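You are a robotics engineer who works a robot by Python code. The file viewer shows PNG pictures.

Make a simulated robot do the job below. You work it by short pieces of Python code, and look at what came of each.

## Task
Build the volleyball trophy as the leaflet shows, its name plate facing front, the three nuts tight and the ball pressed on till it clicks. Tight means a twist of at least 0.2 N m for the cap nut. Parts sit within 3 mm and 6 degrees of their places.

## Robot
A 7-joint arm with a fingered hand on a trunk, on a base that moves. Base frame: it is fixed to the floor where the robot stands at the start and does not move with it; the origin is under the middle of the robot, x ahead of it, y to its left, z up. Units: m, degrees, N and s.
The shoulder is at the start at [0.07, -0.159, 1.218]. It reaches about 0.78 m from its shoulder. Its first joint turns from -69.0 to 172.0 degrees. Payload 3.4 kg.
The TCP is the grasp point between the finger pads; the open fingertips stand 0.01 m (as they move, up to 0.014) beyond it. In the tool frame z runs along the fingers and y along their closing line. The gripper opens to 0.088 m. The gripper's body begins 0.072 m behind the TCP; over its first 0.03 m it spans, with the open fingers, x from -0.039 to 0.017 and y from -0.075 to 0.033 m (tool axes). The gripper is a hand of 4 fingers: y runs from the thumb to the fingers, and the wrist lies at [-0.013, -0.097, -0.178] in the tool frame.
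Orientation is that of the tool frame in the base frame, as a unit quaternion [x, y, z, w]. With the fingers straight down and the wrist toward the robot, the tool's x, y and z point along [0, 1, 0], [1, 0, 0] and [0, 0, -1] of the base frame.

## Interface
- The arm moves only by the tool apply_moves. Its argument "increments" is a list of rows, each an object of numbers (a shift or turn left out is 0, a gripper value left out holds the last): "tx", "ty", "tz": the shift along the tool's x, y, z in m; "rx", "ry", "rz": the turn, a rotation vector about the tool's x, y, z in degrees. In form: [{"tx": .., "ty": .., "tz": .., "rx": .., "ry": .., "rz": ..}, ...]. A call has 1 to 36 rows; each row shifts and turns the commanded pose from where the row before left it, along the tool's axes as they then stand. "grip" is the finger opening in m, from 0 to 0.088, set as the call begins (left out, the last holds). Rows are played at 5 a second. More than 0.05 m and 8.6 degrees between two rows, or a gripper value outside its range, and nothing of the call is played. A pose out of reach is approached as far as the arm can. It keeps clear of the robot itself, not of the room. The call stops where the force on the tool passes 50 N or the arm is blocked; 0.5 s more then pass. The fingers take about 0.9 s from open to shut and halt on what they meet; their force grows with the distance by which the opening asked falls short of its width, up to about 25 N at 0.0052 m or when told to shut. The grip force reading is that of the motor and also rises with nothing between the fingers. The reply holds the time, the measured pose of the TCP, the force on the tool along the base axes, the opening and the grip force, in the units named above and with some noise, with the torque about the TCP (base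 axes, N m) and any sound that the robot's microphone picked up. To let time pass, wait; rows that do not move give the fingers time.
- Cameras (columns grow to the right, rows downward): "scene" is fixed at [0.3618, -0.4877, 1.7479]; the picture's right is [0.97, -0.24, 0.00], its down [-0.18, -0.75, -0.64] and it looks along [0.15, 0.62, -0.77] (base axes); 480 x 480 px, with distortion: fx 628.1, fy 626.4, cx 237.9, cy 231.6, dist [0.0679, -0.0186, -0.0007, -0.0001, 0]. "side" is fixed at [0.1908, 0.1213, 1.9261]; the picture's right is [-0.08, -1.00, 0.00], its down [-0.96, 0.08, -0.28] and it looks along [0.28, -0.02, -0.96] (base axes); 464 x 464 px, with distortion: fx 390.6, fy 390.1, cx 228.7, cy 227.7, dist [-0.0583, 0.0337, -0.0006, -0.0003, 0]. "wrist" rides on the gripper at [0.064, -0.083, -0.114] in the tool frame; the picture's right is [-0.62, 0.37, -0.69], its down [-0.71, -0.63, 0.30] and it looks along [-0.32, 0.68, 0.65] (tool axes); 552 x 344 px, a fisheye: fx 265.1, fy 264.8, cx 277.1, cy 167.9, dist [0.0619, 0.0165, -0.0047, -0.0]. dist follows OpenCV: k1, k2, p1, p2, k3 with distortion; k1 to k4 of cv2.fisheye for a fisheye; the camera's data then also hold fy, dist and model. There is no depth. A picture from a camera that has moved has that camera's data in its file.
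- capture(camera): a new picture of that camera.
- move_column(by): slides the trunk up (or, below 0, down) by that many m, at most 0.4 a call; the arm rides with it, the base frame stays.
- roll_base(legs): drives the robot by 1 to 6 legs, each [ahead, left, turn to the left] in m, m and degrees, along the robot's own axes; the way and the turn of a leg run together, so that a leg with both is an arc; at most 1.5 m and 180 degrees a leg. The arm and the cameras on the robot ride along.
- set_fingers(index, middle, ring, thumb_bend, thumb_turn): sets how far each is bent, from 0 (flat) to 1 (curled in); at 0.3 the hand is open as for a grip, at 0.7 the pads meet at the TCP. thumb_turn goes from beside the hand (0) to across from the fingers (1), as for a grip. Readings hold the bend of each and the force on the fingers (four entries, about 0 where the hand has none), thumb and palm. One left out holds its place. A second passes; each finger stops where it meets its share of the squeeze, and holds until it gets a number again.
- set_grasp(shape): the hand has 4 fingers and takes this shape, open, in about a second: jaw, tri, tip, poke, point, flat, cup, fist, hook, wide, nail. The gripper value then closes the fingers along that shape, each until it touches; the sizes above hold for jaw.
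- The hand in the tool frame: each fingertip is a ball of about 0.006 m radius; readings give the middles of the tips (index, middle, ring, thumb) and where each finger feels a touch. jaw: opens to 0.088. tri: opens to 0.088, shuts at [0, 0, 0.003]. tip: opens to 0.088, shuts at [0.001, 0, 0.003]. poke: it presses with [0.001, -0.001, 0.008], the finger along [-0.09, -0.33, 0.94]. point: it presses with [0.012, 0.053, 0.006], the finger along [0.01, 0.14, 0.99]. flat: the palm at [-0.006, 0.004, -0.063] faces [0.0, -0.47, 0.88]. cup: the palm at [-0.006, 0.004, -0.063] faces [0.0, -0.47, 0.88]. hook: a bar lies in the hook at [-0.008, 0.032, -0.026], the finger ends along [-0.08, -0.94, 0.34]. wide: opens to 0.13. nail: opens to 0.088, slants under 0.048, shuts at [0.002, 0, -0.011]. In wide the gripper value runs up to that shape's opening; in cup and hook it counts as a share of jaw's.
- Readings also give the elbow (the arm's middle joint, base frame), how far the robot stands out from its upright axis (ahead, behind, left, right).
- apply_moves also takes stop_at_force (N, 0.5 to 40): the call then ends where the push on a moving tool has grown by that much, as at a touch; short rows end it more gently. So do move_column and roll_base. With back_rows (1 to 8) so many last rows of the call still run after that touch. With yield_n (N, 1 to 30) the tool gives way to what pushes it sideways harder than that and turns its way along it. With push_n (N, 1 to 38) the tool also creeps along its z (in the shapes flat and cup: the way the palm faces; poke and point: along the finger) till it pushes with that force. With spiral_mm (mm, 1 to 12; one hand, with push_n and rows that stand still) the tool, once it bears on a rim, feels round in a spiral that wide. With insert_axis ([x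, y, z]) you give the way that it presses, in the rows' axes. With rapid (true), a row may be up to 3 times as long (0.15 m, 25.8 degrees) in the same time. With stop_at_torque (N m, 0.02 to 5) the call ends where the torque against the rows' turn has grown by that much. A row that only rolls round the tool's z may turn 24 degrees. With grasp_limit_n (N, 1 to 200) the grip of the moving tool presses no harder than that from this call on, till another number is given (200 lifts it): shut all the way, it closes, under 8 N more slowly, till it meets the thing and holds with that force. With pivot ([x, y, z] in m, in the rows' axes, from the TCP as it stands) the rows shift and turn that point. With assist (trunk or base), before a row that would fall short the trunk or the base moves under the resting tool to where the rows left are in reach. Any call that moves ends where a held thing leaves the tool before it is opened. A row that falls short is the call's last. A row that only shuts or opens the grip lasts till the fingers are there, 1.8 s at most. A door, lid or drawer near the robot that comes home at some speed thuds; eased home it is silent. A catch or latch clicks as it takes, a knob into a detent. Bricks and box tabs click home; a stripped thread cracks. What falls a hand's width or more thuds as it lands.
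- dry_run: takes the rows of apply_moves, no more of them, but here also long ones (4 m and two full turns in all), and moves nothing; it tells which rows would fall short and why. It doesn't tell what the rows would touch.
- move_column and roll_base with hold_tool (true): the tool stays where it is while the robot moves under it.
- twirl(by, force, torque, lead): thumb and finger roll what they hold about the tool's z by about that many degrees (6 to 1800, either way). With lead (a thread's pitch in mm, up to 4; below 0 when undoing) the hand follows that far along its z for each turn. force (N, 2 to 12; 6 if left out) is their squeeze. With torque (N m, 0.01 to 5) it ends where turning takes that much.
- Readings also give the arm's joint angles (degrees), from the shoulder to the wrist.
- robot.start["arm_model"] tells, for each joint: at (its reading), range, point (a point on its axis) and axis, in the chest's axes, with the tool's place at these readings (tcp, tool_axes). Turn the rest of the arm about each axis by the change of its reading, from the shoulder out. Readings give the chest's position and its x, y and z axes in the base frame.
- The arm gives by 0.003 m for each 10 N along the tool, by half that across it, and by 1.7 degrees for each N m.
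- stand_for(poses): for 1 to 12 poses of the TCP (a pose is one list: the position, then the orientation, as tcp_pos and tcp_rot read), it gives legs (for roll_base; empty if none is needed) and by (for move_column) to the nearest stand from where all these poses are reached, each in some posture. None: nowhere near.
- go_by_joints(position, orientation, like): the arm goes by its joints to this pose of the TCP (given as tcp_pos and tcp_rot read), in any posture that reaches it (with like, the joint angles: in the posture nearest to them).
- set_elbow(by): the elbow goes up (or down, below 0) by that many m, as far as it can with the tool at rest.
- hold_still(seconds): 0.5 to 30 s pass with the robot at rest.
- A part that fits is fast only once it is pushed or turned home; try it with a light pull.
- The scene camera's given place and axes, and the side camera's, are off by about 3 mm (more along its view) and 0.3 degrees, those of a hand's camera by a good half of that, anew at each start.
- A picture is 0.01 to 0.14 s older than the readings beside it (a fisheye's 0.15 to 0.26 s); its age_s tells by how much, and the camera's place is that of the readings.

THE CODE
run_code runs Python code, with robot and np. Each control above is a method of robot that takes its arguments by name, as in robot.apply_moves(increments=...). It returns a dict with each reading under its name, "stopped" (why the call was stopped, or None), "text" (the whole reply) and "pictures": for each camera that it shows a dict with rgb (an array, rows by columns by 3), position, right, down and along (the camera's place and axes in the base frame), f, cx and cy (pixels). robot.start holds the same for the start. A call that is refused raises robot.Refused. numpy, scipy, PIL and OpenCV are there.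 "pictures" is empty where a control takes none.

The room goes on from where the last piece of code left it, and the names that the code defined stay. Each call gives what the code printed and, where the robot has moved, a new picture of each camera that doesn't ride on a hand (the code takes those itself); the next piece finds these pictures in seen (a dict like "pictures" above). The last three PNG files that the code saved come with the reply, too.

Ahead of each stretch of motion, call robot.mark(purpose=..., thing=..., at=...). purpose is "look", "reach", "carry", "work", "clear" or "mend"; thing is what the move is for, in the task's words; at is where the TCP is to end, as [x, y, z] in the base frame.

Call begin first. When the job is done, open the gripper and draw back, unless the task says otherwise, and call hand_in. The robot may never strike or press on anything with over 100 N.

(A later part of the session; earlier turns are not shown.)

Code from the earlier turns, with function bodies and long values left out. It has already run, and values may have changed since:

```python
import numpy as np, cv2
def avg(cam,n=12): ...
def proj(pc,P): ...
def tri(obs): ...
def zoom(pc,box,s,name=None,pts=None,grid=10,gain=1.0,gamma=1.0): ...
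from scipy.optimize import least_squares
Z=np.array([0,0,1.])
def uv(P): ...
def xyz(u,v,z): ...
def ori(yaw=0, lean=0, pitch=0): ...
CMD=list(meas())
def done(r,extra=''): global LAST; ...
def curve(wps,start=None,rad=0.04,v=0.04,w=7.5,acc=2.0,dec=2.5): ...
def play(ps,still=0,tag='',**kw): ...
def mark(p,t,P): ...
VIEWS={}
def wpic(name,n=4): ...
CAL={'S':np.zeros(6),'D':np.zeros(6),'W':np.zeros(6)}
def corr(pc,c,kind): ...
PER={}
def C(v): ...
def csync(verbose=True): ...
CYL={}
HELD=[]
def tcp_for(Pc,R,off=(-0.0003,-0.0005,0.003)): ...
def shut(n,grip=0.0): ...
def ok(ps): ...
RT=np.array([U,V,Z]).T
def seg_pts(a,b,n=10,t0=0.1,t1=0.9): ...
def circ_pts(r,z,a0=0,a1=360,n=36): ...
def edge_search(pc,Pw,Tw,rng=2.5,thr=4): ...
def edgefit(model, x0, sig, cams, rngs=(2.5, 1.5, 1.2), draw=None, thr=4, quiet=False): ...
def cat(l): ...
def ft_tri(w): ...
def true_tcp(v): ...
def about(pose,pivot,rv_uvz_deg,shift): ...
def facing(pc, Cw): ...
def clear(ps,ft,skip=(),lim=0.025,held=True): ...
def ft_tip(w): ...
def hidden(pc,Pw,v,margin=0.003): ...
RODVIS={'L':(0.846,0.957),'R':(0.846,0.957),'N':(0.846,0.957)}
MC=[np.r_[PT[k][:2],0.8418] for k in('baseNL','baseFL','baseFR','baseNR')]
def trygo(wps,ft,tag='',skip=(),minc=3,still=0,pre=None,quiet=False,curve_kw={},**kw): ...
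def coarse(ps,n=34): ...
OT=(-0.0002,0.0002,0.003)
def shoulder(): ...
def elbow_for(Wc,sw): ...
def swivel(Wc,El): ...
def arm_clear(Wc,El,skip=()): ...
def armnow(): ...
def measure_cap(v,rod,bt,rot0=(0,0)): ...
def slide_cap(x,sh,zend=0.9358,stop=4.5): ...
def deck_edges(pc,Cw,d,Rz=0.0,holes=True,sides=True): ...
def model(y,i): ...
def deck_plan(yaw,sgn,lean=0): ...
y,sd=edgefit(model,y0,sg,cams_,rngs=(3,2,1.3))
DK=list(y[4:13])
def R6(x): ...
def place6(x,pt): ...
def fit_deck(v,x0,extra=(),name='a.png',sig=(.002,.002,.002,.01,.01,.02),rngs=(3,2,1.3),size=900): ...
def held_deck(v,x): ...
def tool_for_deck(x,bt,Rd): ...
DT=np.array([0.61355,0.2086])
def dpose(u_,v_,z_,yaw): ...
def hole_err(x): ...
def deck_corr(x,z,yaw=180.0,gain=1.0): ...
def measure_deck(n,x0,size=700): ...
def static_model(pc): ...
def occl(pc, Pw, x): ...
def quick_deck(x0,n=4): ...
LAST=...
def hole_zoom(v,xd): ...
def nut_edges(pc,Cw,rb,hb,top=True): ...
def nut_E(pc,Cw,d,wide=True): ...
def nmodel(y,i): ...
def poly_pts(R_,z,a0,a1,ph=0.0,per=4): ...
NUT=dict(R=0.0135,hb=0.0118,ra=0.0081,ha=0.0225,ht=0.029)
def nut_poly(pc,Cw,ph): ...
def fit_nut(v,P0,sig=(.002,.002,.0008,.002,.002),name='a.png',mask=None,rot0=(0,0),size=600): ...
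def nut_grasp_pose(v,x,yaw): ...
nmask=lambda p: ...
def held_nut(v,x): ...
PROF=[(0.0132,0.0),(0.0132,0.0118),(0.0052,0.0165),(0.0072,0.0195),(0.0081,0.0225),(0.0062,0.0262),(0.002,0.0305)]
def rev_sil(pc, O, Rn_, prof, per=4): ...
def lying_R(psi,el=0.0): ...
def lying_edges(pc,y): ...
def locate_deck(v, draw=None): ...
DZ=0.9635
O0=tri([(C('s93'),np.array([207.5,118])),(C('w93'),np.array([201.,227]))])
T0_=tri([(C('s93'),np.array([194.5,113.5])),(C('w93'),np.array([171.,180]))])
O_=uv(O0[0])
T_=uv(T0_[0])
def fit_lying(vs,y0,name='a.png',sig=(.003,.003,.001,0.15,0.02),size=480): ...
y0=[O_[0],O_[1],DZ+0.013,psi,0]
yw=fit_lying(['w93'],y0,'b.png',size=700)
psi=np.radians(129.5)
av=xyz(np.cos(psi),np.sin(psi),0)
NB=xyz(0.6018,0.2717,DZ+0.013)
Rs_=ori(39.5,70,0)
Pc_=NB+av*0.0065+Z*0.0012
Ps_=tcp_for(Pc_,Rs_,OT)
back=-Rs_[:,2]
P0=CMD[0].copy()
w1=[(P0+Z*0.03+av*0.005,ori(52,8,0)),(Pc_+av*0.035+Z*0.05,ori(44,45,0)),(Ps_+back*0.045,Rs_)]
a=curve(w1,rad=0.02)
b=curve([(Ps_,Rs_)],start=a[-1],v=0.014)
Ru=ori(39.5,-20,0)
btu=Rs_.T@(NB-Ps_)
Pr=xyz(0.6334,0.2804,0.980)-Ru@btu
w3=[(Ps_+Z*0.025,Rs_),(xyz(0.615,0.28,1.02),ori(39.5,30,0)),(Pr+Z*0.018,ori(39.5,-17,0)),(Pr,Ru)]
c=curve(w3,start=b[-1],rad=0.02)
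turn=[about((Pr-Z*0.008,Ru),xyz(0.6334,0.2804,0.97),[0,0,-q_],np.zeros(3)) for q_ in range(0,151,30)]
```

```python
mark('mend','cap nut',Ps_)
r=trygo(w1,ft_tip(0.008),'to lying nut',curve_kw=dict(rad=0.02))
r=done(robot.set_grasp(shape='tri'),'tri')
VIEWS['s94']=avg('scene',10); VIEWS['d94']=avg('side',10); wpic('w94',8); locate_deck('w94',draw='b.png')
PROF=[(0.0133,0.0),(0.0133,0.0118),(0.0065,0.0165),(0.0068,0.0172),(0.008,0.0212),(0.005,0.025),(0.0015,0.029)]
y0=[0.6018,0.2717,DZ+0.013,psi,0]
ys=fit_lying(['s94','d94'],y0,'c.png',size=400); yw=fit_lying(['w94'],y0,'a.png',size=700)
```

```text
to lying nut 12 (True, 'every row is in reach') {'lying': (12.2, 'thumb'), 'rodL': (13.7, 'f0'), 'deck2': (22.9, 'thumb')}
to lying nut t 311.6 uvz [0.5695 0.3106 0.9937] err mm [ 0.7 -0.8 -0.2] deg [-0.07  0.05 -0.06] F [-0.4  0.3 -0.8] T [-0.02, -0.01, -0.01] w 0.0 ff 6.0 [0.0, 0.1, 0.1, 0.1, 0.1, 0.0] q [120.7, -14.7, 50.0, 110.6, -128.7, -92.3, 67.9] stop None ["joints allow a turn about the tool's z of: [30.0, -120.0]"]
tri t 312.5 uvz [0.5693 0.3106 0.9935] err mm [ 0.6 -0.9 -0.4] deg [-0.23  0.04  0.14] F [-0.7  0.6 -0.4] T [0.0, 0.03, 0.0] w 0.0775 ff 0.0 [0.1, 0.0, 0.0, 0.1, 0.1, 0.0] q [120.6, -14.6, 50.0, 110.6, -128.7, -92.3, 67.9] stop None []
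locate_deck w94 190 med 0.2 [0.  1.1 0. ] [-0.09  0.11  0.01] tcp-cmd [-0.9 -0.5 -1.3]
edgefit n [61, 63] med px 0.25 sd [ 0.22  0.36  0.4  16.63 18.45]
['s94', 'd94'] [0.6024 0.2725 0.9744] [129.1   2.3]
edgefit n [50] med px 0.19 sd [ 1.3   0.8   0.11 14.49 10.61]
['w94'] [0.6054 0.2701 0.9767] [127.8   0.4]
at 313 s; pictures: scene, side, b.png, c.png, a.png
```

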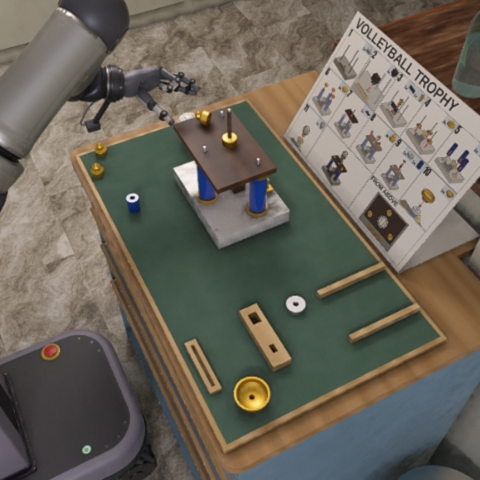

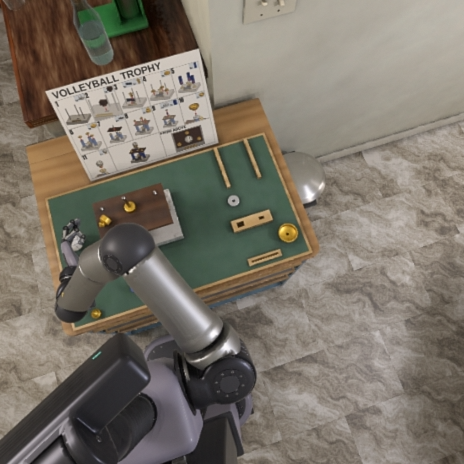

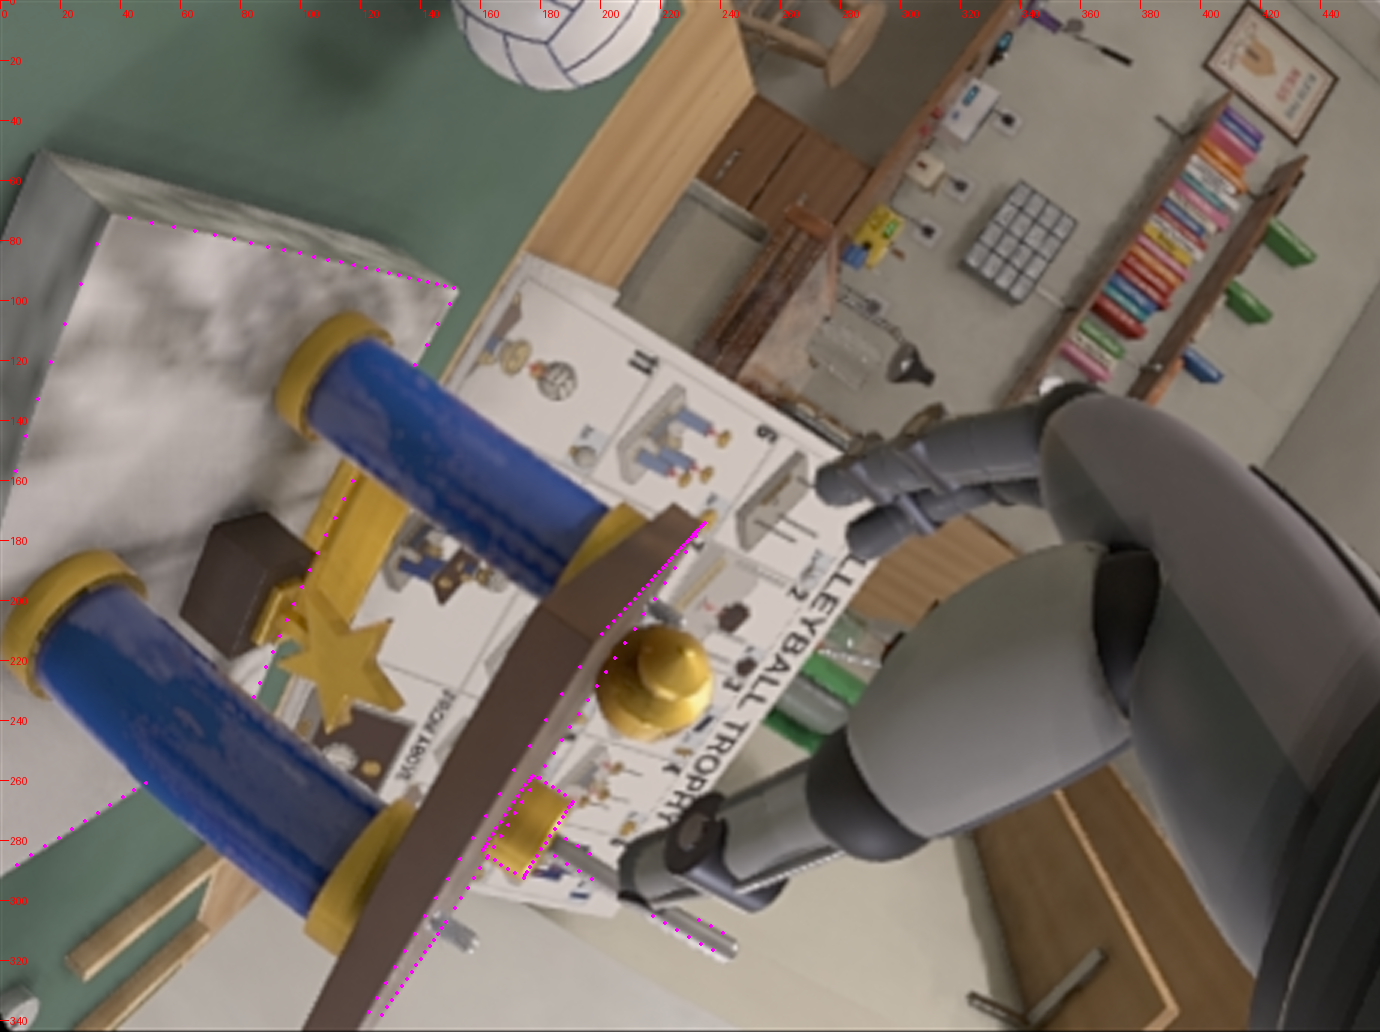

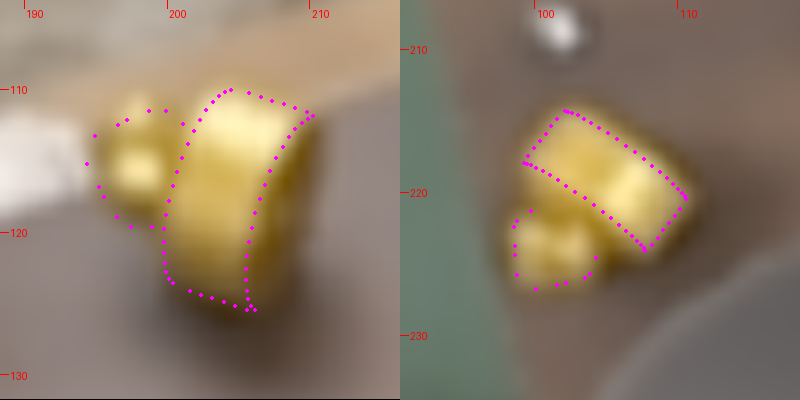

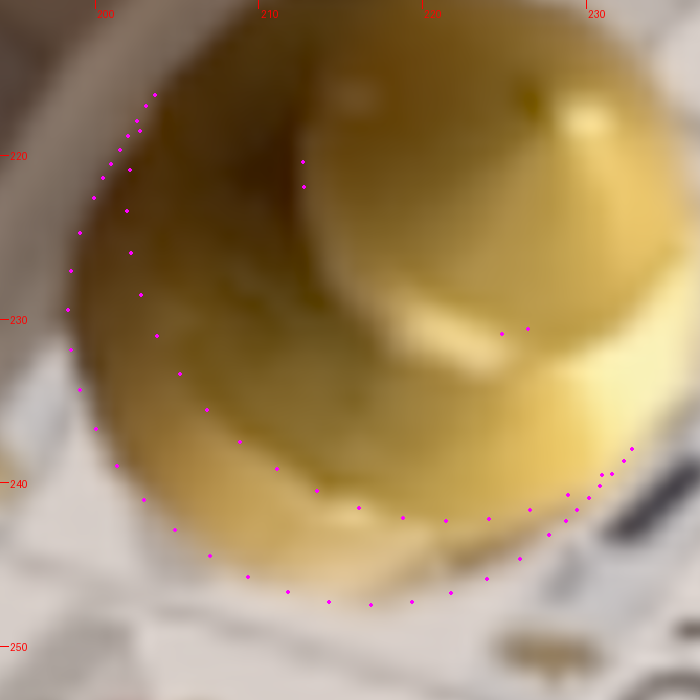

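```python
NB=xyz(0.6020,0.2720,0.9766); Pc_=NB+av*0.0065+Z*0.0012
Ps_=tcp_for(Pc_,Rs_,OT)+xyz(0.0004,0.0002,0.0008)
ps=curve([(Ps_+back*0.018,Rs_)],v=0.012,dec=0.5); r=play(ps,tag='near',grip=0.042)
ps=[(Ps_+back*d_/1000,Rs_) for d_ in (13.5,9,5.5,2.5,0.8,0)]
r=play(ps,still=2,tag='round nut',stop_at_force=2.5)
VIEWS['s95']=avg('scene',6); wpic('w95',8); locate_deck('w95')
Pt,Rt_=true_tcp('w95'); print('body centre in tool',np.round(Rt_.T@(NB+av*0.006-Pt),4),'tips z',[round(float((Pt+Rt_@np.array(f_))[2]),4) for f_ in LAST['fingertips']])
zoom(C('w95'),(170,140,350,300),6,'a.png',gamma=0.75)
```

```text
near t 314.2 uvz [0.5837 0.2926 0.9839] err mm [-1.8  0.2 -1.7] deg [-0.23  0.04  0.14] F [-0.1  0.2  0.2] T [-0.05, 0.01, -0.04] w 0.0388 ff 0.0 [0.0, 0.0, 0.0, 0.0, 0.0, 0.0] q [120.2, -12.7, 46.3, 110.9, -131.5, -89.6, 69.1] stop None ["joints allow a turn about the tool's z of: [40.0, -130.0]"]
round nut t 315.9 uvz [0.5955 0.2792 0.9792] err mm [-0.7 -0.1 -0.2] deg [-0.23  0.04  0.14] F [ 0.1  0.9 -0.2] T [0.01, 0.04, -0.03] w 0.0416 ff 0.2 [0.0, 0.0, 0.0, 0.0, 0.0, 0.1] q [119.9, -11.3, 43.7, 111.0, -133.5, -87.7, 69.9] stop None ['mean force: [0.34, 0.04, 0.57]', "joints allow a turn about the tool's z of: [40.0, -130.0]"]
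locate_deck w95 133 med 0.22 [0.1 0.3 1. ] [-0.05  0.08  0.13] tcp-cmd [-1.2 -0.6 -1.5]
body centre in tool [0.     0.001  0.0038] tips z [0.9701, 0.9836, 1.013, 0.9769]
at 316 s; pictures: scene, side, a.png
```

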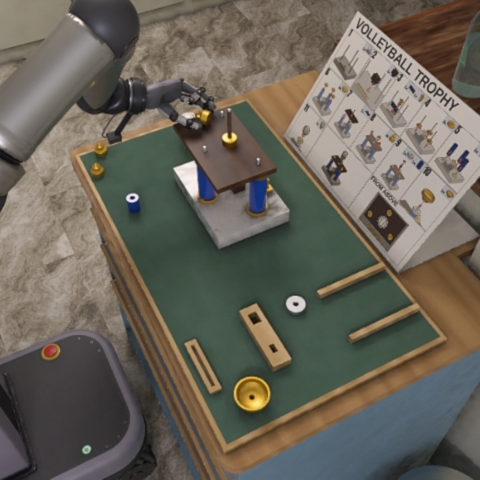

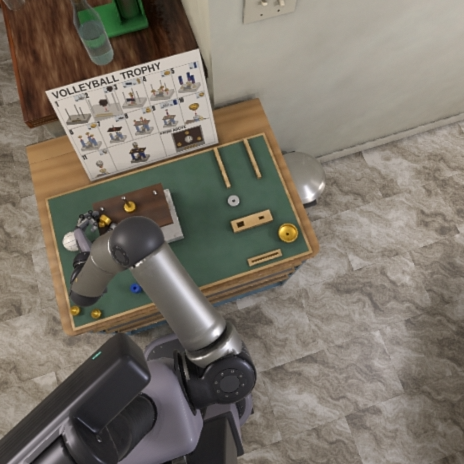

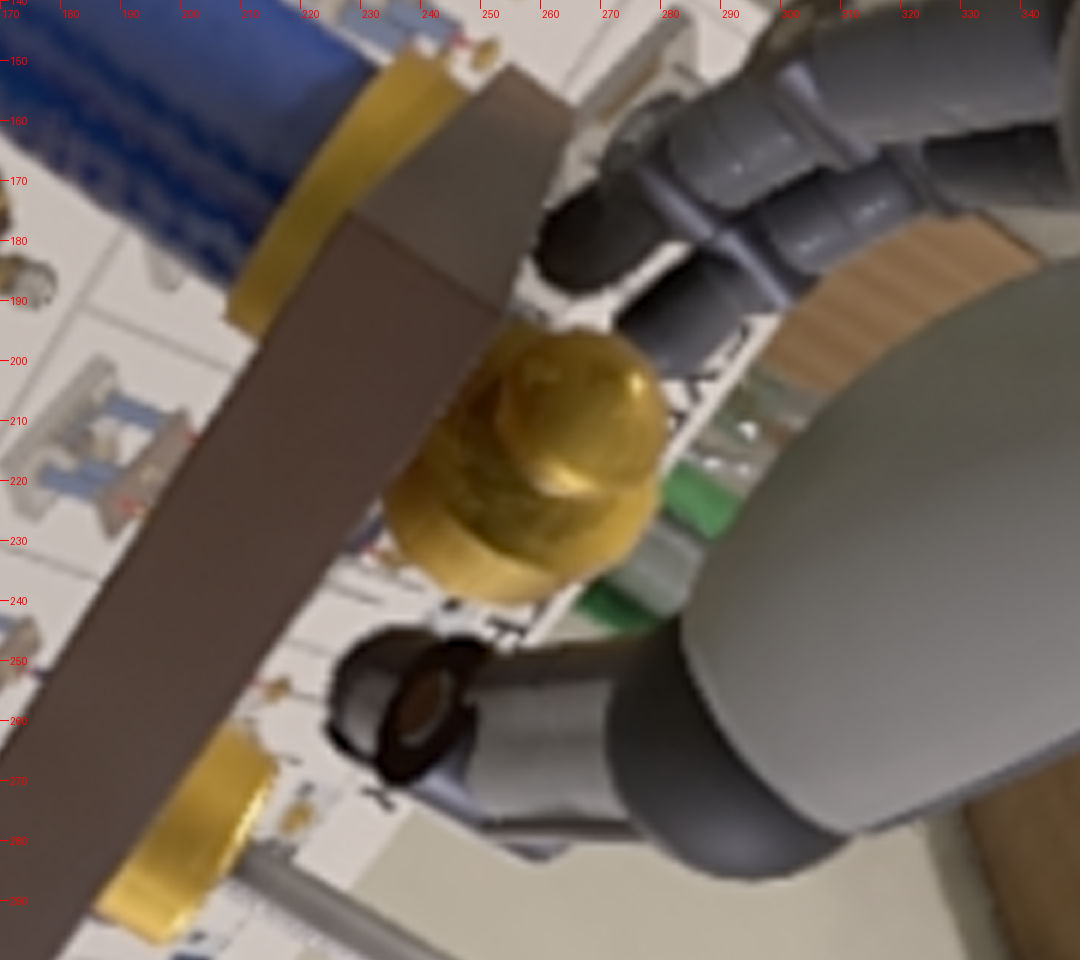

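```python
r=shut(6)
r=play([(CMD[0]+Z*0.002,CMD[1]),(CMD[0]+Z*0.005,CMD[1])],still=2,tag='lift'); print(r['fingertips'])
wpic('w96',8); locate_deck('w96'); zoom(C('w96'),(170,140,350,300),6,'a.png',gamma=0.75)
VIEWS['s96']=avg('scene',8); VIEWS['d96']=avg('side',8)
ys=fit_lying(['s96','d96'],[0.602,0.272,0.981,psi,0],'c.png',size=400,sig=(.003,.003,.002,.2,.2))
```

```text
shut t 317.5 uvz [0.5955 0.2792 0.9793] err mm [-0.7 -0.1 -0.1] deg [-0.23  0.04  0.14] F [-0.6  0.1 -0.2] T [0.0, -0.02, 0.03] w 0.0219 ff 3.6 [2.0, 1.3, 0.0, 0.0, 3.5, 0.1] q [119.9, -11.4, 43.7, 111.0, -133.5, -87.7, 69.9] stop None ['mean force: [0.01, -0.02, -0.14]', 'touch: [[0.0051, 0.0137, 0.0023], [-0.0061, 0.0125, 0.0043], -, [0.0, -0.0127, 0.0013]]', "joints allow a turn about the tool's z of: [40.0, -130.0]"]
[[0.0077, 0.0157, 0.0028], [-0.007, 0.0161, 0.0029], [-0.0209, -0.0063, -0.0485], [-0.0002, -0.0166, 0.0025]]
lift t 318.6 uvz [0.5957 0.2806 0.9839] err mm [-0.6  1.3 -0.5] deg [-0.23  0.04  0.14] F [ 0.1  0.3 -0.8] T [-0.03, 0.01, 0.0] w 0.0197 ff 5.9 [3.0, 2.2, 0.0, 0.0, 5.2, 0.0] q [120.8, -11.0, 44.2, 111.4, -133.1, -87.5, 69.4] stop None ['mean force: [-0.09, -0.04, -0.05]', 'touch: [[0.0049, 0.0114, 0.0033], [-0.006, 0.0111, 0.0036], -, [0.0001, -0.0129, 0.002]]', "joints allow a turn about the tool's z of: [40.0, -130.0]"]
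[[0.0078, 0.0158, 0.0037], [-0.007, 0.0161, 0.0029], [-0.0208, -0.004, -0.0529], [0.0002, -0.0191, 0.0026]]
locate_deck w96 183 med 0.32 [-0.8  2.8  0.5] [ 0.23 -0.02  0.38] tcp-cmd [-0.8 -0.8 -1.9]
edgefit n [60, 60] med px 0.21 sd [ 0.28  0.37  0.36 18.04 22.74]
['s96', 'd96'] [0.6016 0.2712 0.9805] [128.   -2.3]
at 319 s; pictures: scene, side, a.png, c.png
```

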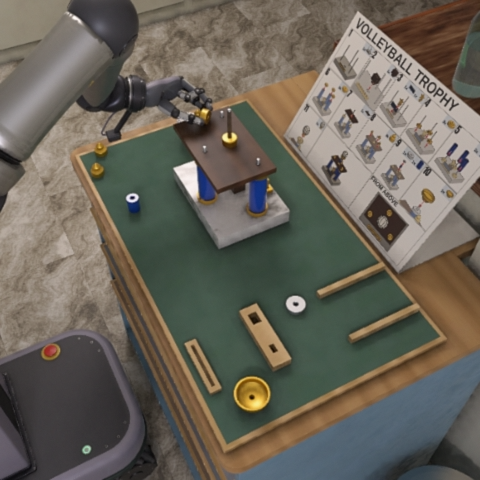

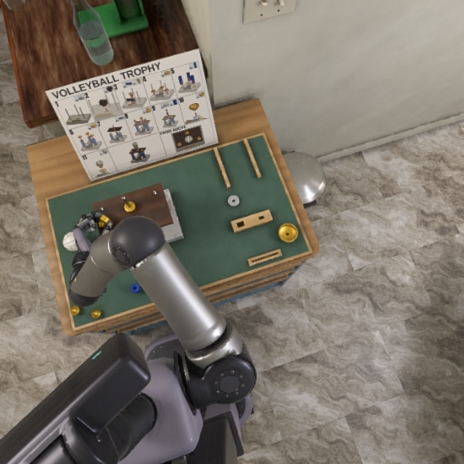

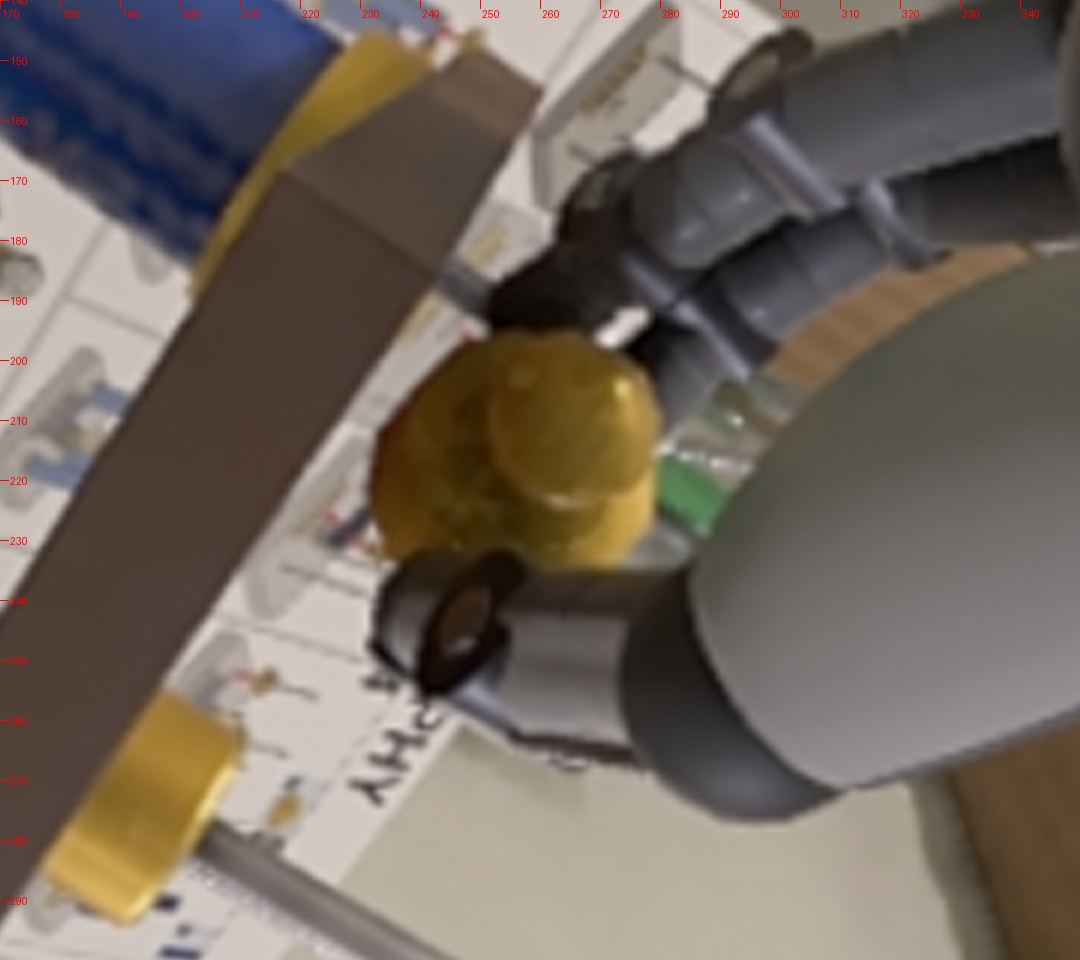

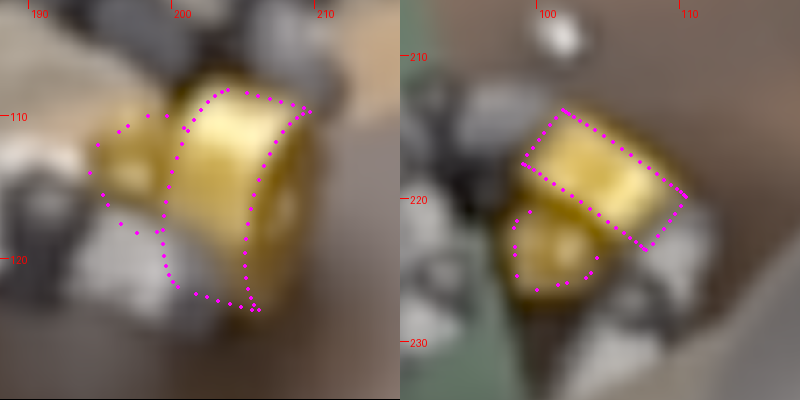

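```python
CYL.pop('lying')
Pt,Rt_=true_tcp('w96'); btu=np.array([0.0025,0.0,0.0094]); print(Rt_.T@(xyz(*ys[:3])+Z*0.0015-Pt))
Ru=ori(75,-20,0); Pr=xyz(0.6334,0.2804,0.981)-Ru@btu
HELD[:]=[(btu+Ru.T@np.array([0.011*np.cos(t_),0.011*np.sin(t_),0.003]),0.003) for t_ in np.linspace(0,6.28,12)]
w3=[(CMD[0]+Z*0.02,Rs_),(xyz(0.615,0.28,1.018),ori(55,28,0)),(Pr+Z*0.016,ori(73,-16,0)),(Pr,Ru)]
c=curve(w3,rad=0.02); turn=[about((Pr-Z*0.008,Ru),xyz(0.6334,0.2804,0.97),[0,0,-q_],np.zeros(3)) for q_ in range(0,121,20)]
g=ok(c+turn); print(g); assert g[0]
mark('mend','cap nut',Pr)
r=trygo(w3,ft_tri(0.021),'upright nut',still=3,curve_kw=dict(rad=0.02),minc=2); print(r['fingertips'])
VIEWS['s97']=avg('scene',10); VIEWS['d97']=avg('side',10); wpic('w97',8); locate_deck('w97',draw='b.png')
Pt,Rt_=true_tcp('w97'); x=fit_nut('w97',Pt+Rt_@btu,mask=lambda p:(p[:,1]<230),sig=(.002,.002,.002,.08,.08))
```

```text
[-2.80377054e-03 -5.64247179e-06  9.12027330e-03]
(True, 'every row is in reach')
upright nut 16 (True, 'every row is in reach') {'rodL': (9.0, 'held'), 'deck2': (11.2, 'held'), 'capL': (24.7, 'f1')}
upright nut t 323.5 uvz [0.6377 0.2816 0.9861] err mm [-1.1  2.7 -2.9] deg [-0.02 -0.19  0.33] F [-1.1  0.7  0.1] T [-0.03, 0.03, 0.01] w 0.0214 ff 5.3 [2.9, 3.0, 0.0, 0.0, 5.8, 0.0] q [95.6, 22.9, 75.7, 63.0, -40.3, -64.6, -41.8] stop None ['mean force: [-0.09, 0.4, -0.48]', 'touch: [[0.0061, 0.011, 0.002], [-0.0057, 0.0109, 0.003], -, [-0.0002, -0.0138, 0.0017]]', "joints allow a turn about the tool's z of: [160.0, -30.0]"]
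[[0.0077, 0.0155, 0.0027], [-0.0067, 0.0149, 0.0025], [-0.0213, -0.0042, -0.0554], [0.0013, -0.0165, 0.0018]]
locate_deck w97 73 med 0.16 [ 0.5  0.1 -2. ] [0.18 0.01 0.24] tcp-cmd [-0.9  0.4 -0.7]
w97 nut 0.44 [0.6357 0.2808 0.9782] tilt [-3.5 -7.2] flat at 29.1 in tool [-0.0011  0.0008  0.0104]
at 324 s; pictures: scene, side, b.png, a.png
```

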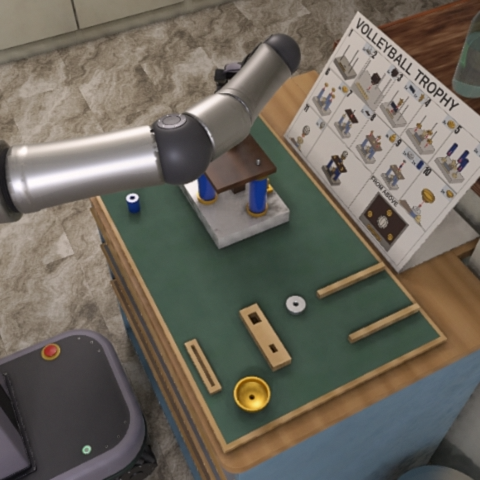

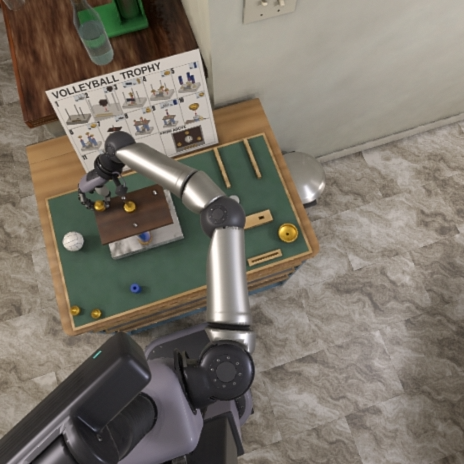

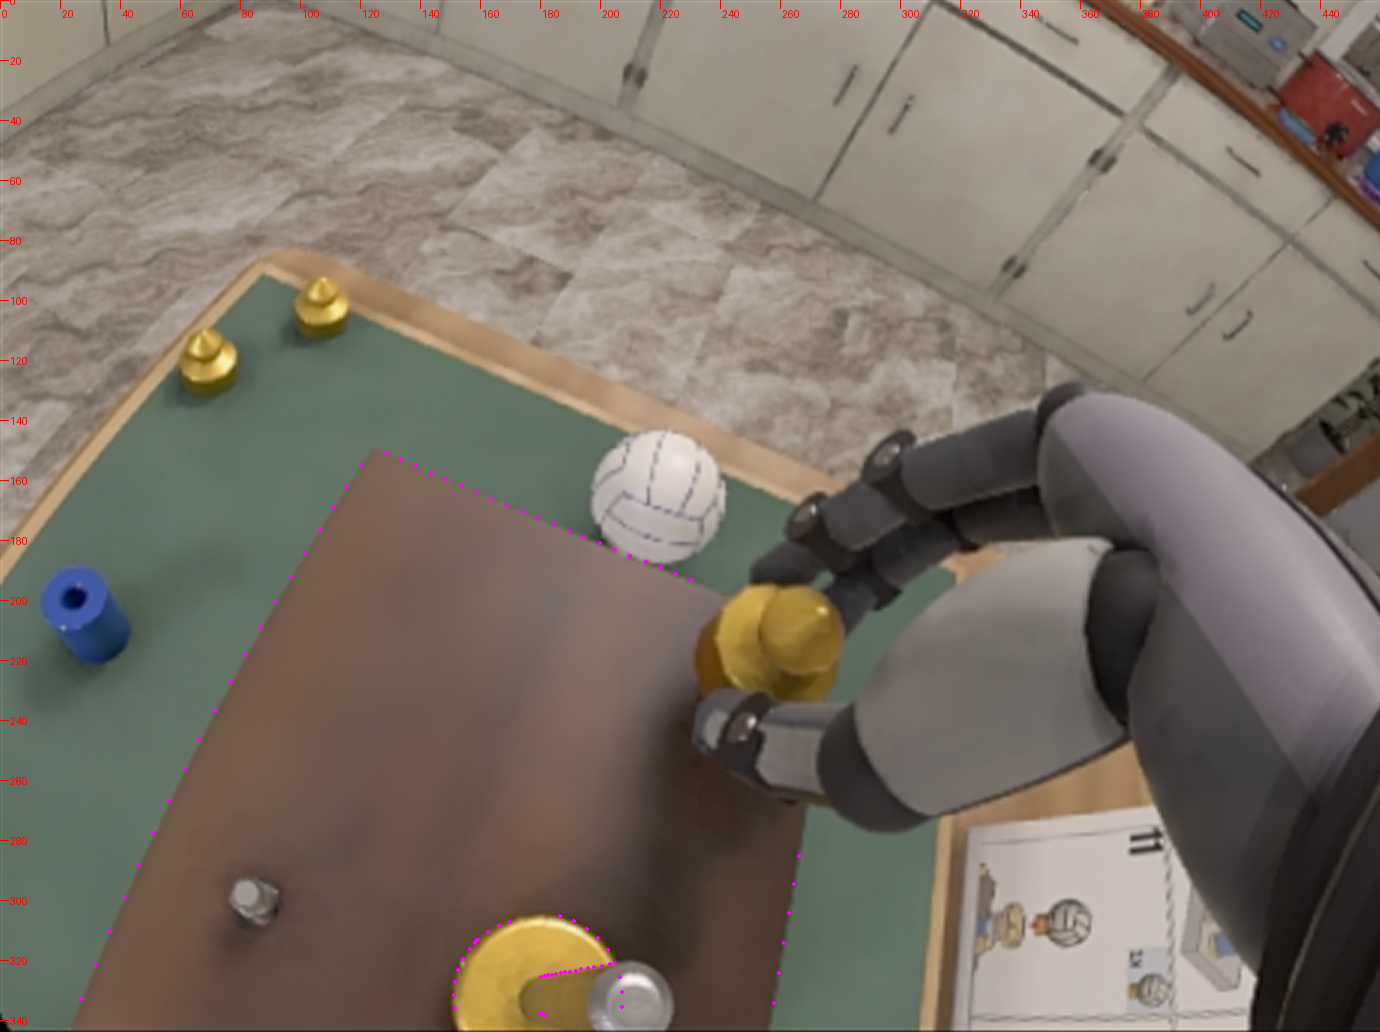

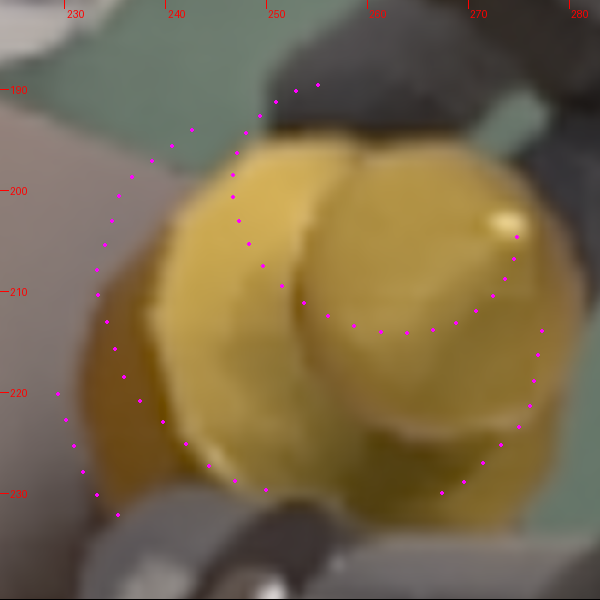

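```python
NUT.update(ra=0.0080,ha=0.0215,R=0.0136)
def nut_poly(pc,Cw,ph):
    az=facing(pc,Cw); a=az-np.degrees(ph)
    return cat([poly_pts(NUT['R'],0,az-65,az+65,ph),poly_pts(NUT['R'],NUT['hb'],az-125,az+125,ph),circ_pts(NUT['ra'],NUT['ha'],a+55,a+140,12),circ_pts(NUT['ra'],NUT['ha'],a-140,a-55,12)])
btu=np.array([-0.0028,0.0,0.0091])
x=fit_nut('w97',Pt+Rt_@btu,mask=lambda p:(p[:,1]<229),sig=(.002,.002,.002,.08,.08),size=700)
pc=C('d97'); Pw=place6(x,cat([circ_pts(0.0132,0.0118,0,360,24),circ_pts(0.008,0.0215,0,360,16)]))[0]; p=proj(pc,Pw).mean(0)
zoom(pc,(p[0]-14,p[1]-14,p[0]+14,p[1]+14),22,'c.png',pts=Pw,gamma=0.7)
```

```text
w97 nut 0.23 [0.6365 0.2775 0.9812] tilt [-1.5  1.7] flat at 29.7 in tool [-0.0016 -0.0022  0.0069]
at 324 s; pictures: a.png, c.png
```

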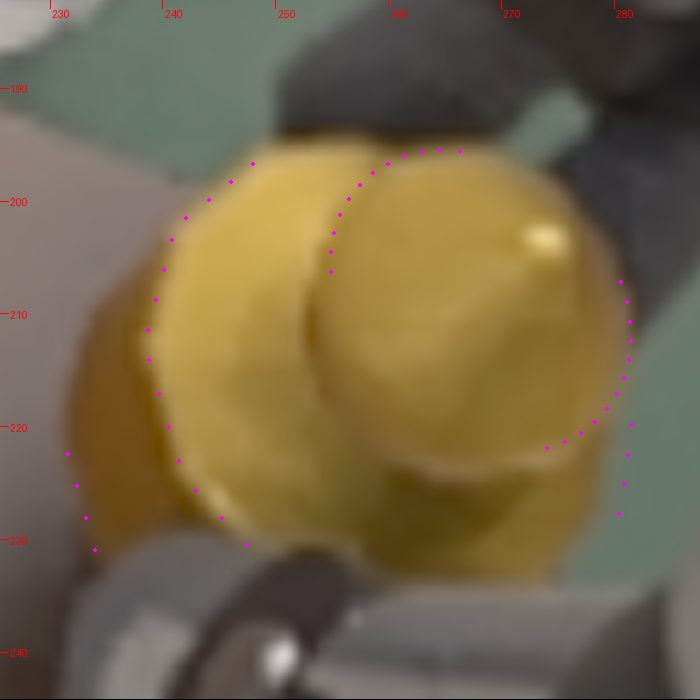

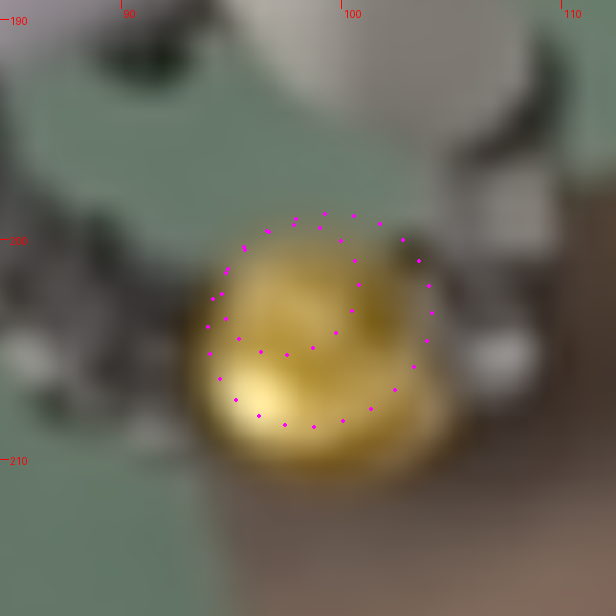

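```python
pc=C('w93'); yl=np.array([0.6018,0.2719,0.9768,np.radians(129.5),0.0])
def prof_of(d): return [(d[0],0.0),(d[0],d[1]),(d[2],d[3]),(d[4],d[5]),(d[6],d[7])]
def mdl(y,i):
    O=xyz(*y[:3]); Rn_=lying_R(y[3],y[4]); pr=prof_of(y[5:]); cam=Rn_.T@(pc['position']-O); az=np.degrees(np.arctan2(cam[1],cam[0]))
    E=cat([rev_sil(pc,O,Rn_,list(zip(pr[:-1],pr[1:])),7),circ_pts(y[5],0,az-80,az+80,20),circ_pts(y[5],y[6],az-80,az+80,20)])
    return E[0]@Rn_.T+O,E[1]@Rn_.T
y,sd=edgefit(mdl,np.r_[yl,0.0135,0.0118,0.0065,0.0165,0.008,0.0212,0.0015,0.029],[.0005,.0005,.0002,.05,.02,.001,.001,.002,1e-5,.001,.002,.001,1e-5],[pc],rngs=(3,2,1.2),draw=('b.png',700)); print(np.round(y,4))
```

```text
Traceback (most recent call last):
  File "code181", line 7, in <module>
    y,sd=edgefit(mdl,np.r_[yl,0.0135,0.0118,0.0065,0.0165,0.008,0.0212,0.0015,0.029],[.0005,.0005,.0002,.05,.02,.001,.001,.002,1e-5,.001,.002,.001,1e-5],[pc],rngs=(3,2,1.2),draw=('b.png',700)); print(np.round(y,4))
         ~~~~~~~^^^^^^^^^^^^^^^^^^^^^^^^^^^^^^^^^^^^^^^^^^^^^^^^^^^^^^^^^^^^^^^^^^^^^^^^^^^^^^^^^^^^^^^^^^^^^^^^^^^^^^^^^^^^^^^^^^^^^^^^^^^^^^^^^^^^^^^^^^^^^^^^^^^^^^^^^^^^^^^^^^^^^^^^^^^^^^^^
  File "code33", line 33, in edgefit
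    o=least_squares(fun,x,x_scale=np.minimum(sig,0.01),loss='cauchy',f_scale=1.0); x=o.x
  File "code33", line 32, in fun
    return np.concatenate([(((proj(pc,model(y,i)[0])-tg[i][0])*tg[i][1]).sum(1)[tg[i][2]])/0.3 for i,pc in enumerate(cams)]+[(y-x0)/sig])
                              ~~~~~~~~~~~~~~~~~~~~~~^~~~~~~~~
ValueError: operands could not be broadcast together with shapes (82,2) (96,2)
at 324 s; pictures: none, as the robot has not moved
```

```python
def rev_sil(pc,O,Rn_,prof,per=4,clip=False):
    cam=Rn_.T@(pc['position']-O); az=np.arctan2(cam[1],cam[0]); D=np.hypot(cam[0],cam[1]); P_=[];T_=[]
    for (r0,z0),(r1,z1) in prof:
        nr,nz=(z1-z0),-(r1-r0)
        for t_ in np.linspace(0.15,0.85,per):
            rr=r0+(r1-r0)*t_; zz=z0+(z1-z0)*t_; c=(nr*rr-nz*(cam[2]-zz))/(nr*D)
            if abs(c)<0.95 or clip:
                for s in (1,-1):
                    a=az+s*np.arccos(np.clip(c,-0.99,0.99)); e=np.array([np.cos(a),np.sin(a),0]); P_.append(e*rr+[0,0,zz]); tt=e*(r1-r0)+[0,0,z1-z0]; T_.append(tt/np.linalg.norm(tt))
    return np.array(P_).reshape(-1,3),np.array(T_).reshape(-1,3)
def mdl(y,i):
    O=xyz(*y[:3]); Rn_=lying_R(y[3],y[4]); pr=prof_of(y[5:]); cam=Rn_.T@(pc['position']-O); az=np.degrees(np.arctan2(cam[1],cam[0]))
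    E=cat([rev_sil(pc,O,Rn_,list(zip(pr[:-1],pr[1:])),7,clip=True),circ_pts(y[5],0,az-80,az+80,20),circ_pts(y[5],y[6],az-80,az+80,20)])
    return E[0]@Rn_.T+O,E[1]@Rn_.T
y,sd=edgefit(mdl,np.r_[yl,0.0135,0.0118,0.0065,0.0165,0.008,0.0212,0.0015,0.029],[.0005,.0005,.0002,.05,.02,.001,.001,.002,.002,.001,.002,1e-5,.002],[pc],rngs=(3,2,1.2),draw=('b.png',700)); print(np.round(y,4))
```

```text
edgefit n [92] med px 0.12 sd [1.500e-01 1.000e-01 2.100e-01 5.550e+00 1.055e+01 6.000e-02 8.000e-02
 1.200e-01 2.300e-01 1.200e-01 2.200e-01 1.000e-02 2.500e-01]
[6.0220e-01 2.7210e-01 9.7680e-01 2.2665e+00 5.1200e-02 1.3400e-02
 1.2000e-02 7.1000e-03 1.5900e-02 8.8000e-03 2.2200e-02 1.5000e-03
 2.8400e-02]
at 324 s; pictures: b.png
```

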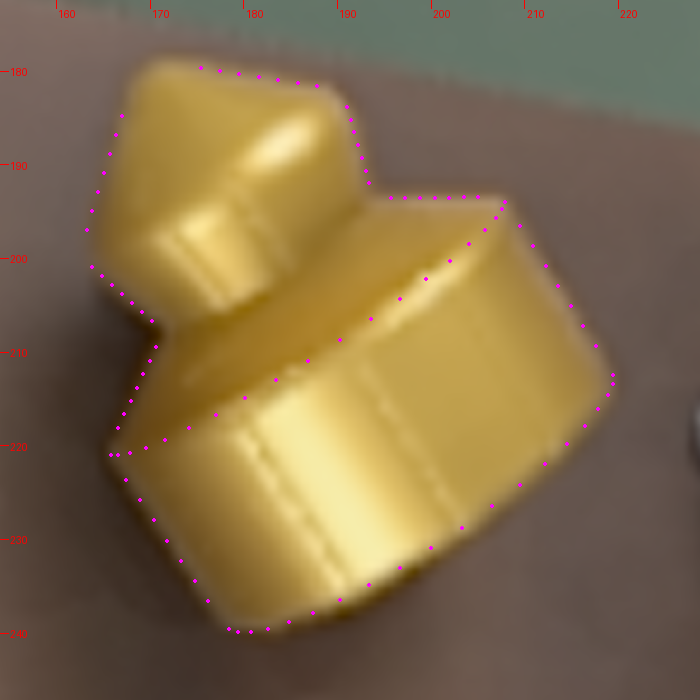

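```python
PROF=[(0.0131,0.0),(0.0131,0.012),(0.0071,0.0159),(0.0083,0.0215),(0.0080,0.0229),(0.0015,0.0284)]
def nut_vis(pc,x,E):
    R_=R6(x); cam=R_.T@(pc['position']-xyz(*x[:3])); d=cam-E[0]; d/=np.linalg.norm(d,axis=1)[:,None]; h=np.zeros(len(d),bool)
    zs=[p[1] for p in PROF]; rs=[p[0] for p in PROF]
    for s in np.arange(0.001,0.04,0.0005):
        w=E[0]+d*s; h|=(np.hypot(w[:,0],w[:,1])<np.interp(w[:,2],zs,rs,left=-1,right=-1)-0.0002)
    return ~h
def nut_all(pc,x):
    az=np.degrees(np.arctan2(*(R6(x).T@(pc['position']-xyz(*x[:3])))[1::-1]))
    a_=circ_pts(0.0083,0.0221,az+50,az+310,36)
    E=cat([poly_pts(0.0135,0,0,360),poly_pts(0.0135,0.012,0,360),a_,rev_sil(pc,xyz(*x[:3]),R6(x),[((0.0133,0.0),(0.0133,0.012))],4)]); kp=nut_vis(pc,x,E); return E[0][kp],E[1][kp]
def fit_nut(v,P0,sig=(.002,.002,.002,.08,.08),name='a.png',mask=None,rot0=(0,0),size=600,extra=(),phs=(0,7.5,15,22.5)):
    pc=C(v); best=None; cams=[pc]+[C(e_) for e_ in extra]
    def edges(x):
        Es=[nut_all(c_i,x) for c_i in cams]
        if mask is not None:
            kp=mask(proj(pc,place6(x,Es[0])[0])); Es[0]=(Es[0][0][kp],Es[0][1][kp])
        return Es
    for ph in np.radians(phs):
        x0=np.r_[uv(P0),rot0,ph]; Es=edges(x0)
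        x,sd=edgefit(lambda x,i:place6(x,Es[i]),x0,list(sig)+[0.1],cams[:1],rngs=(3.5,2,1.2),quiet=True)
        Es=edges(x); Pw,Tw=place6(x,Es[0]); q,n,g=edge_search(pc,Pw,Tw,1.2,4); res=np.abs(((proj(pc,Pw)-q)*n).sum(1)); sc=np.mean(np.where(g,np.minimum(res,0.6),0.6))
        if best is None or sc<best[0]: best=(sc,x,Es)
    sc,x,Es=best; x,sd=edgefit(lambda x,i:place6(x,Es[i]),x,list(sig)+[0.1],cams,rngs=(1.3,1.0),draw=(name,size) if name else None,quiet=True)
    pose=true_tcp(v); print(v,'nut',round(sc,2),np.round(x[:3],4),'tilt',np.round(np.degrees(x[3:5]),1),'flat at',np.round(np.degrees(x[5])%30,1),'in tool',np.round(pose[1].T@(xyz(*x[:3])-pose[0]),4),'sd',np.round(sd[:3]*1000,2)); return x
xa=fit_nut('w91',xyz(0.4556,0.3942,0.8099),mask=lambda p:p[:,1]<240,name='c.png',size=500)
xa=fit_nut('w90',xyz(0.4569,0.3937,0.810),name=None); xa=fit_nut('w90',xyz(0.4013,0.4001,0.810),name=None); xa=fit_nut('w90',xyz(0.4287,0.4563,0.810),name=None)
tmask=lambda p:(p[:,1]<228)|((p[:,0]>262)&(p[:,1]<232))
btu=np.array([-0.0026,-0.001,0.0086])
x=fit_nut('w97',Pt+Rt_@btu,mask=tmask,size=600); x2=fit_nut('w97',Pt+Rt_@btu,mask=tmask,size=600,extra=('d97',),name='b.png')
```

```text
w91 nut 0.22 [0.4562 0.3943 0.8092] tilt [-0.2 -0.6] flat at 23.5 in tool [ 0.     -0.0005  0.0112] sd [0.25 0.13 0.31]
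w90 nut 0.23 [0.4575 0.3936 0.8096] tilt [-1.3 -1.1] flat at 23.4 in tool [-0.0001  0.0007  0.0575] sd [0.29 0.1  0.44]
w90 nut 0.24 [0.4015 0.4    0.81  ] tilt [-1.4 -0.1] flat at 26.2 in tool [ 0.0469 -0.0305  0.0573] sd [0.12 0.09 0.34]
w90 nut 0.25 [0.4289 0.4567 0.8093] tilt [ 1.5 -1. ] flat at 8.5 in tool [0.0624 0.0306 0.0583] sd [0.23 0.26 0.5 ]
w97 nut 0.23 [0.6365 0.2803 0.9776] tilt [2.2 4.2] flat at 0.2 in tool [-0.0022  0.0005  0.0106] sd [0.12 0.28 0.37]
w97 nut 0.23 [0.6364 0.28   0.9777] tilt [1.5 4.2] flat at 0.0 in tool [-0.0022  0.0003  0.0105] sd [0.12 0.26 0.32]
at 324 s; pictures: c.png, a.png, b.png
```

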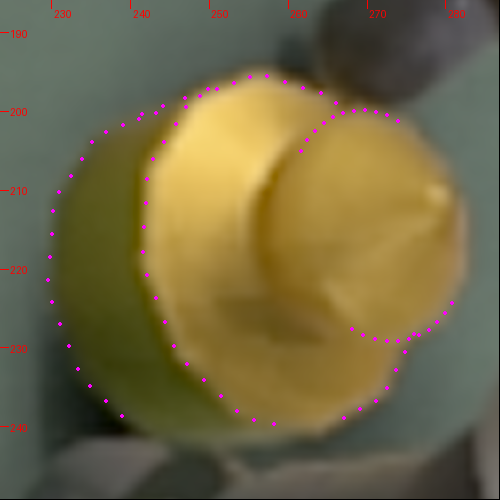

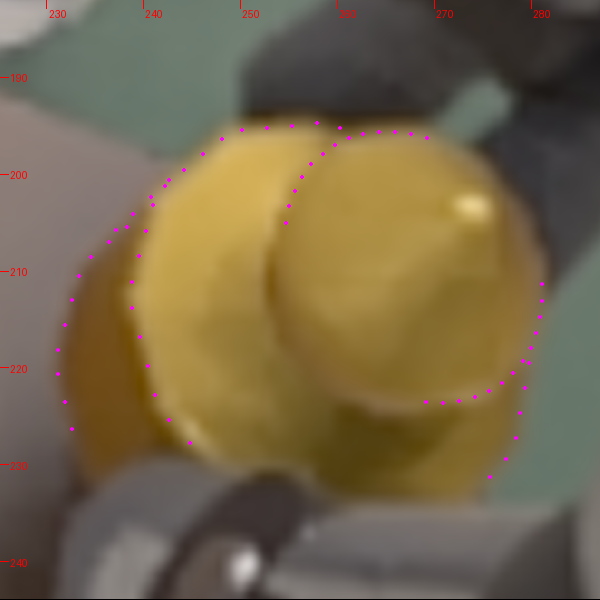

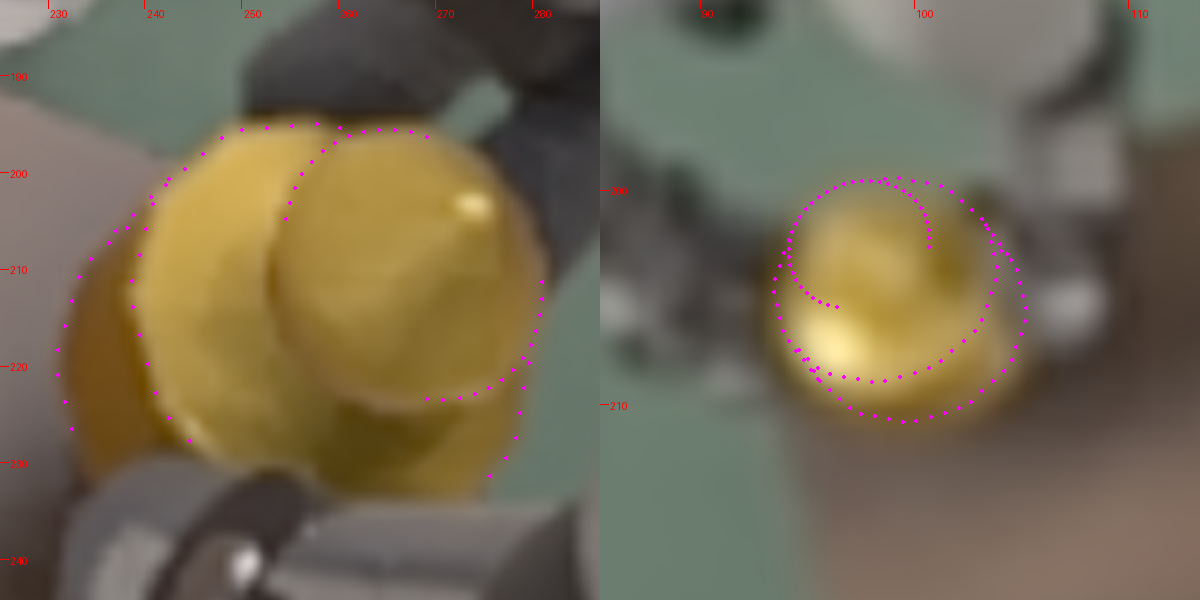

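```python
import inspect
print(NUT); print(LAST['text'])
pc=wpic('w98',6); locate_deck('w98')
x=fit_nut('w98',xyz(0.6364,0.280,0.978),mask=tmask,rot0=np.radians((2,4)),name='a.png')
from PIL import Image
Image.fromarray(np.clip(pc['rgb'],0,255).astype(np.uint8)).resize((1104,688),Image.BICUBIC).save('b.png')
```

```text
{'R': 0.0136, 'hb': 0.0118, 'ra': 0.008, 'ha': 0.0215, 'ht': 0.029}
time: 323.5
tcp_pos: [0.5543, 0.4227, 0.9861]
tcp_rot: [0.01, 0.985, 0.002, -0.172]
contact_force: [-1.2, 0.4, 0.1]
mean force: [-0.09, 0.4, -0.48]
ft_torque: [-0.03, 0.03, 0.01]
gripper_width: 0.0214
finger_force: 5.3
shape: tri
bend: [0.62, 0.62, 1.0, 0.6, 1.0]
finger forces: [2.9, 3.0, 0.0, 0.0, 5.8, 0.0]
fingertips: [[0.0077, 0.0155, 0.0027], [-0.0067, 0.0149, 0.0025], [-0.0213, -0.0042, -0.0554], [0.0013, -0.0165, 0.0018]]
touch: [[0.0061, 0.011, 0.002], [-0.0057, 0.0109, 0.003], -, [-0.0002, -0.0138, 0.0017]]
joint angles: [95.6, 22.9, 75.7, 63.0, -40.3, -64.6, -41.8]
elbow: [0.4226, 0.1126, 1.1876]
joints allow a turn about the tool's z of: [160.0, -30.0]
trunk travel left (down, up): [-0.792, 0.048]
robot x, y, heading: [0.0397, 0.2692, 13.5]
stands out: [0.633, 0.251, 0.257, 0.316]
chest position: [0.0409, 0.2672, 1.1701]
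chest axes: [[0.9719, 0.2355, -0.0011], [-0.2355, 0.9719, 0.0009], [0.0013, -0.0006, 1.0]]
locate_deck w98 72 med 0.17 [ 0.5  0.1 -2.1] [0.17 0.03 0.23] tcp-cmd [-0.9  0.4 -0.7]
w98 nut 0.22 [0.6364 0.2802 0.9777] tilt [2.1 4.3] flat at 0.5 in tool [-0.0022  0.0005  0.0105] sd [0.12 0.29 0.36]
at 324 s; pictures: a.png, b.png
```

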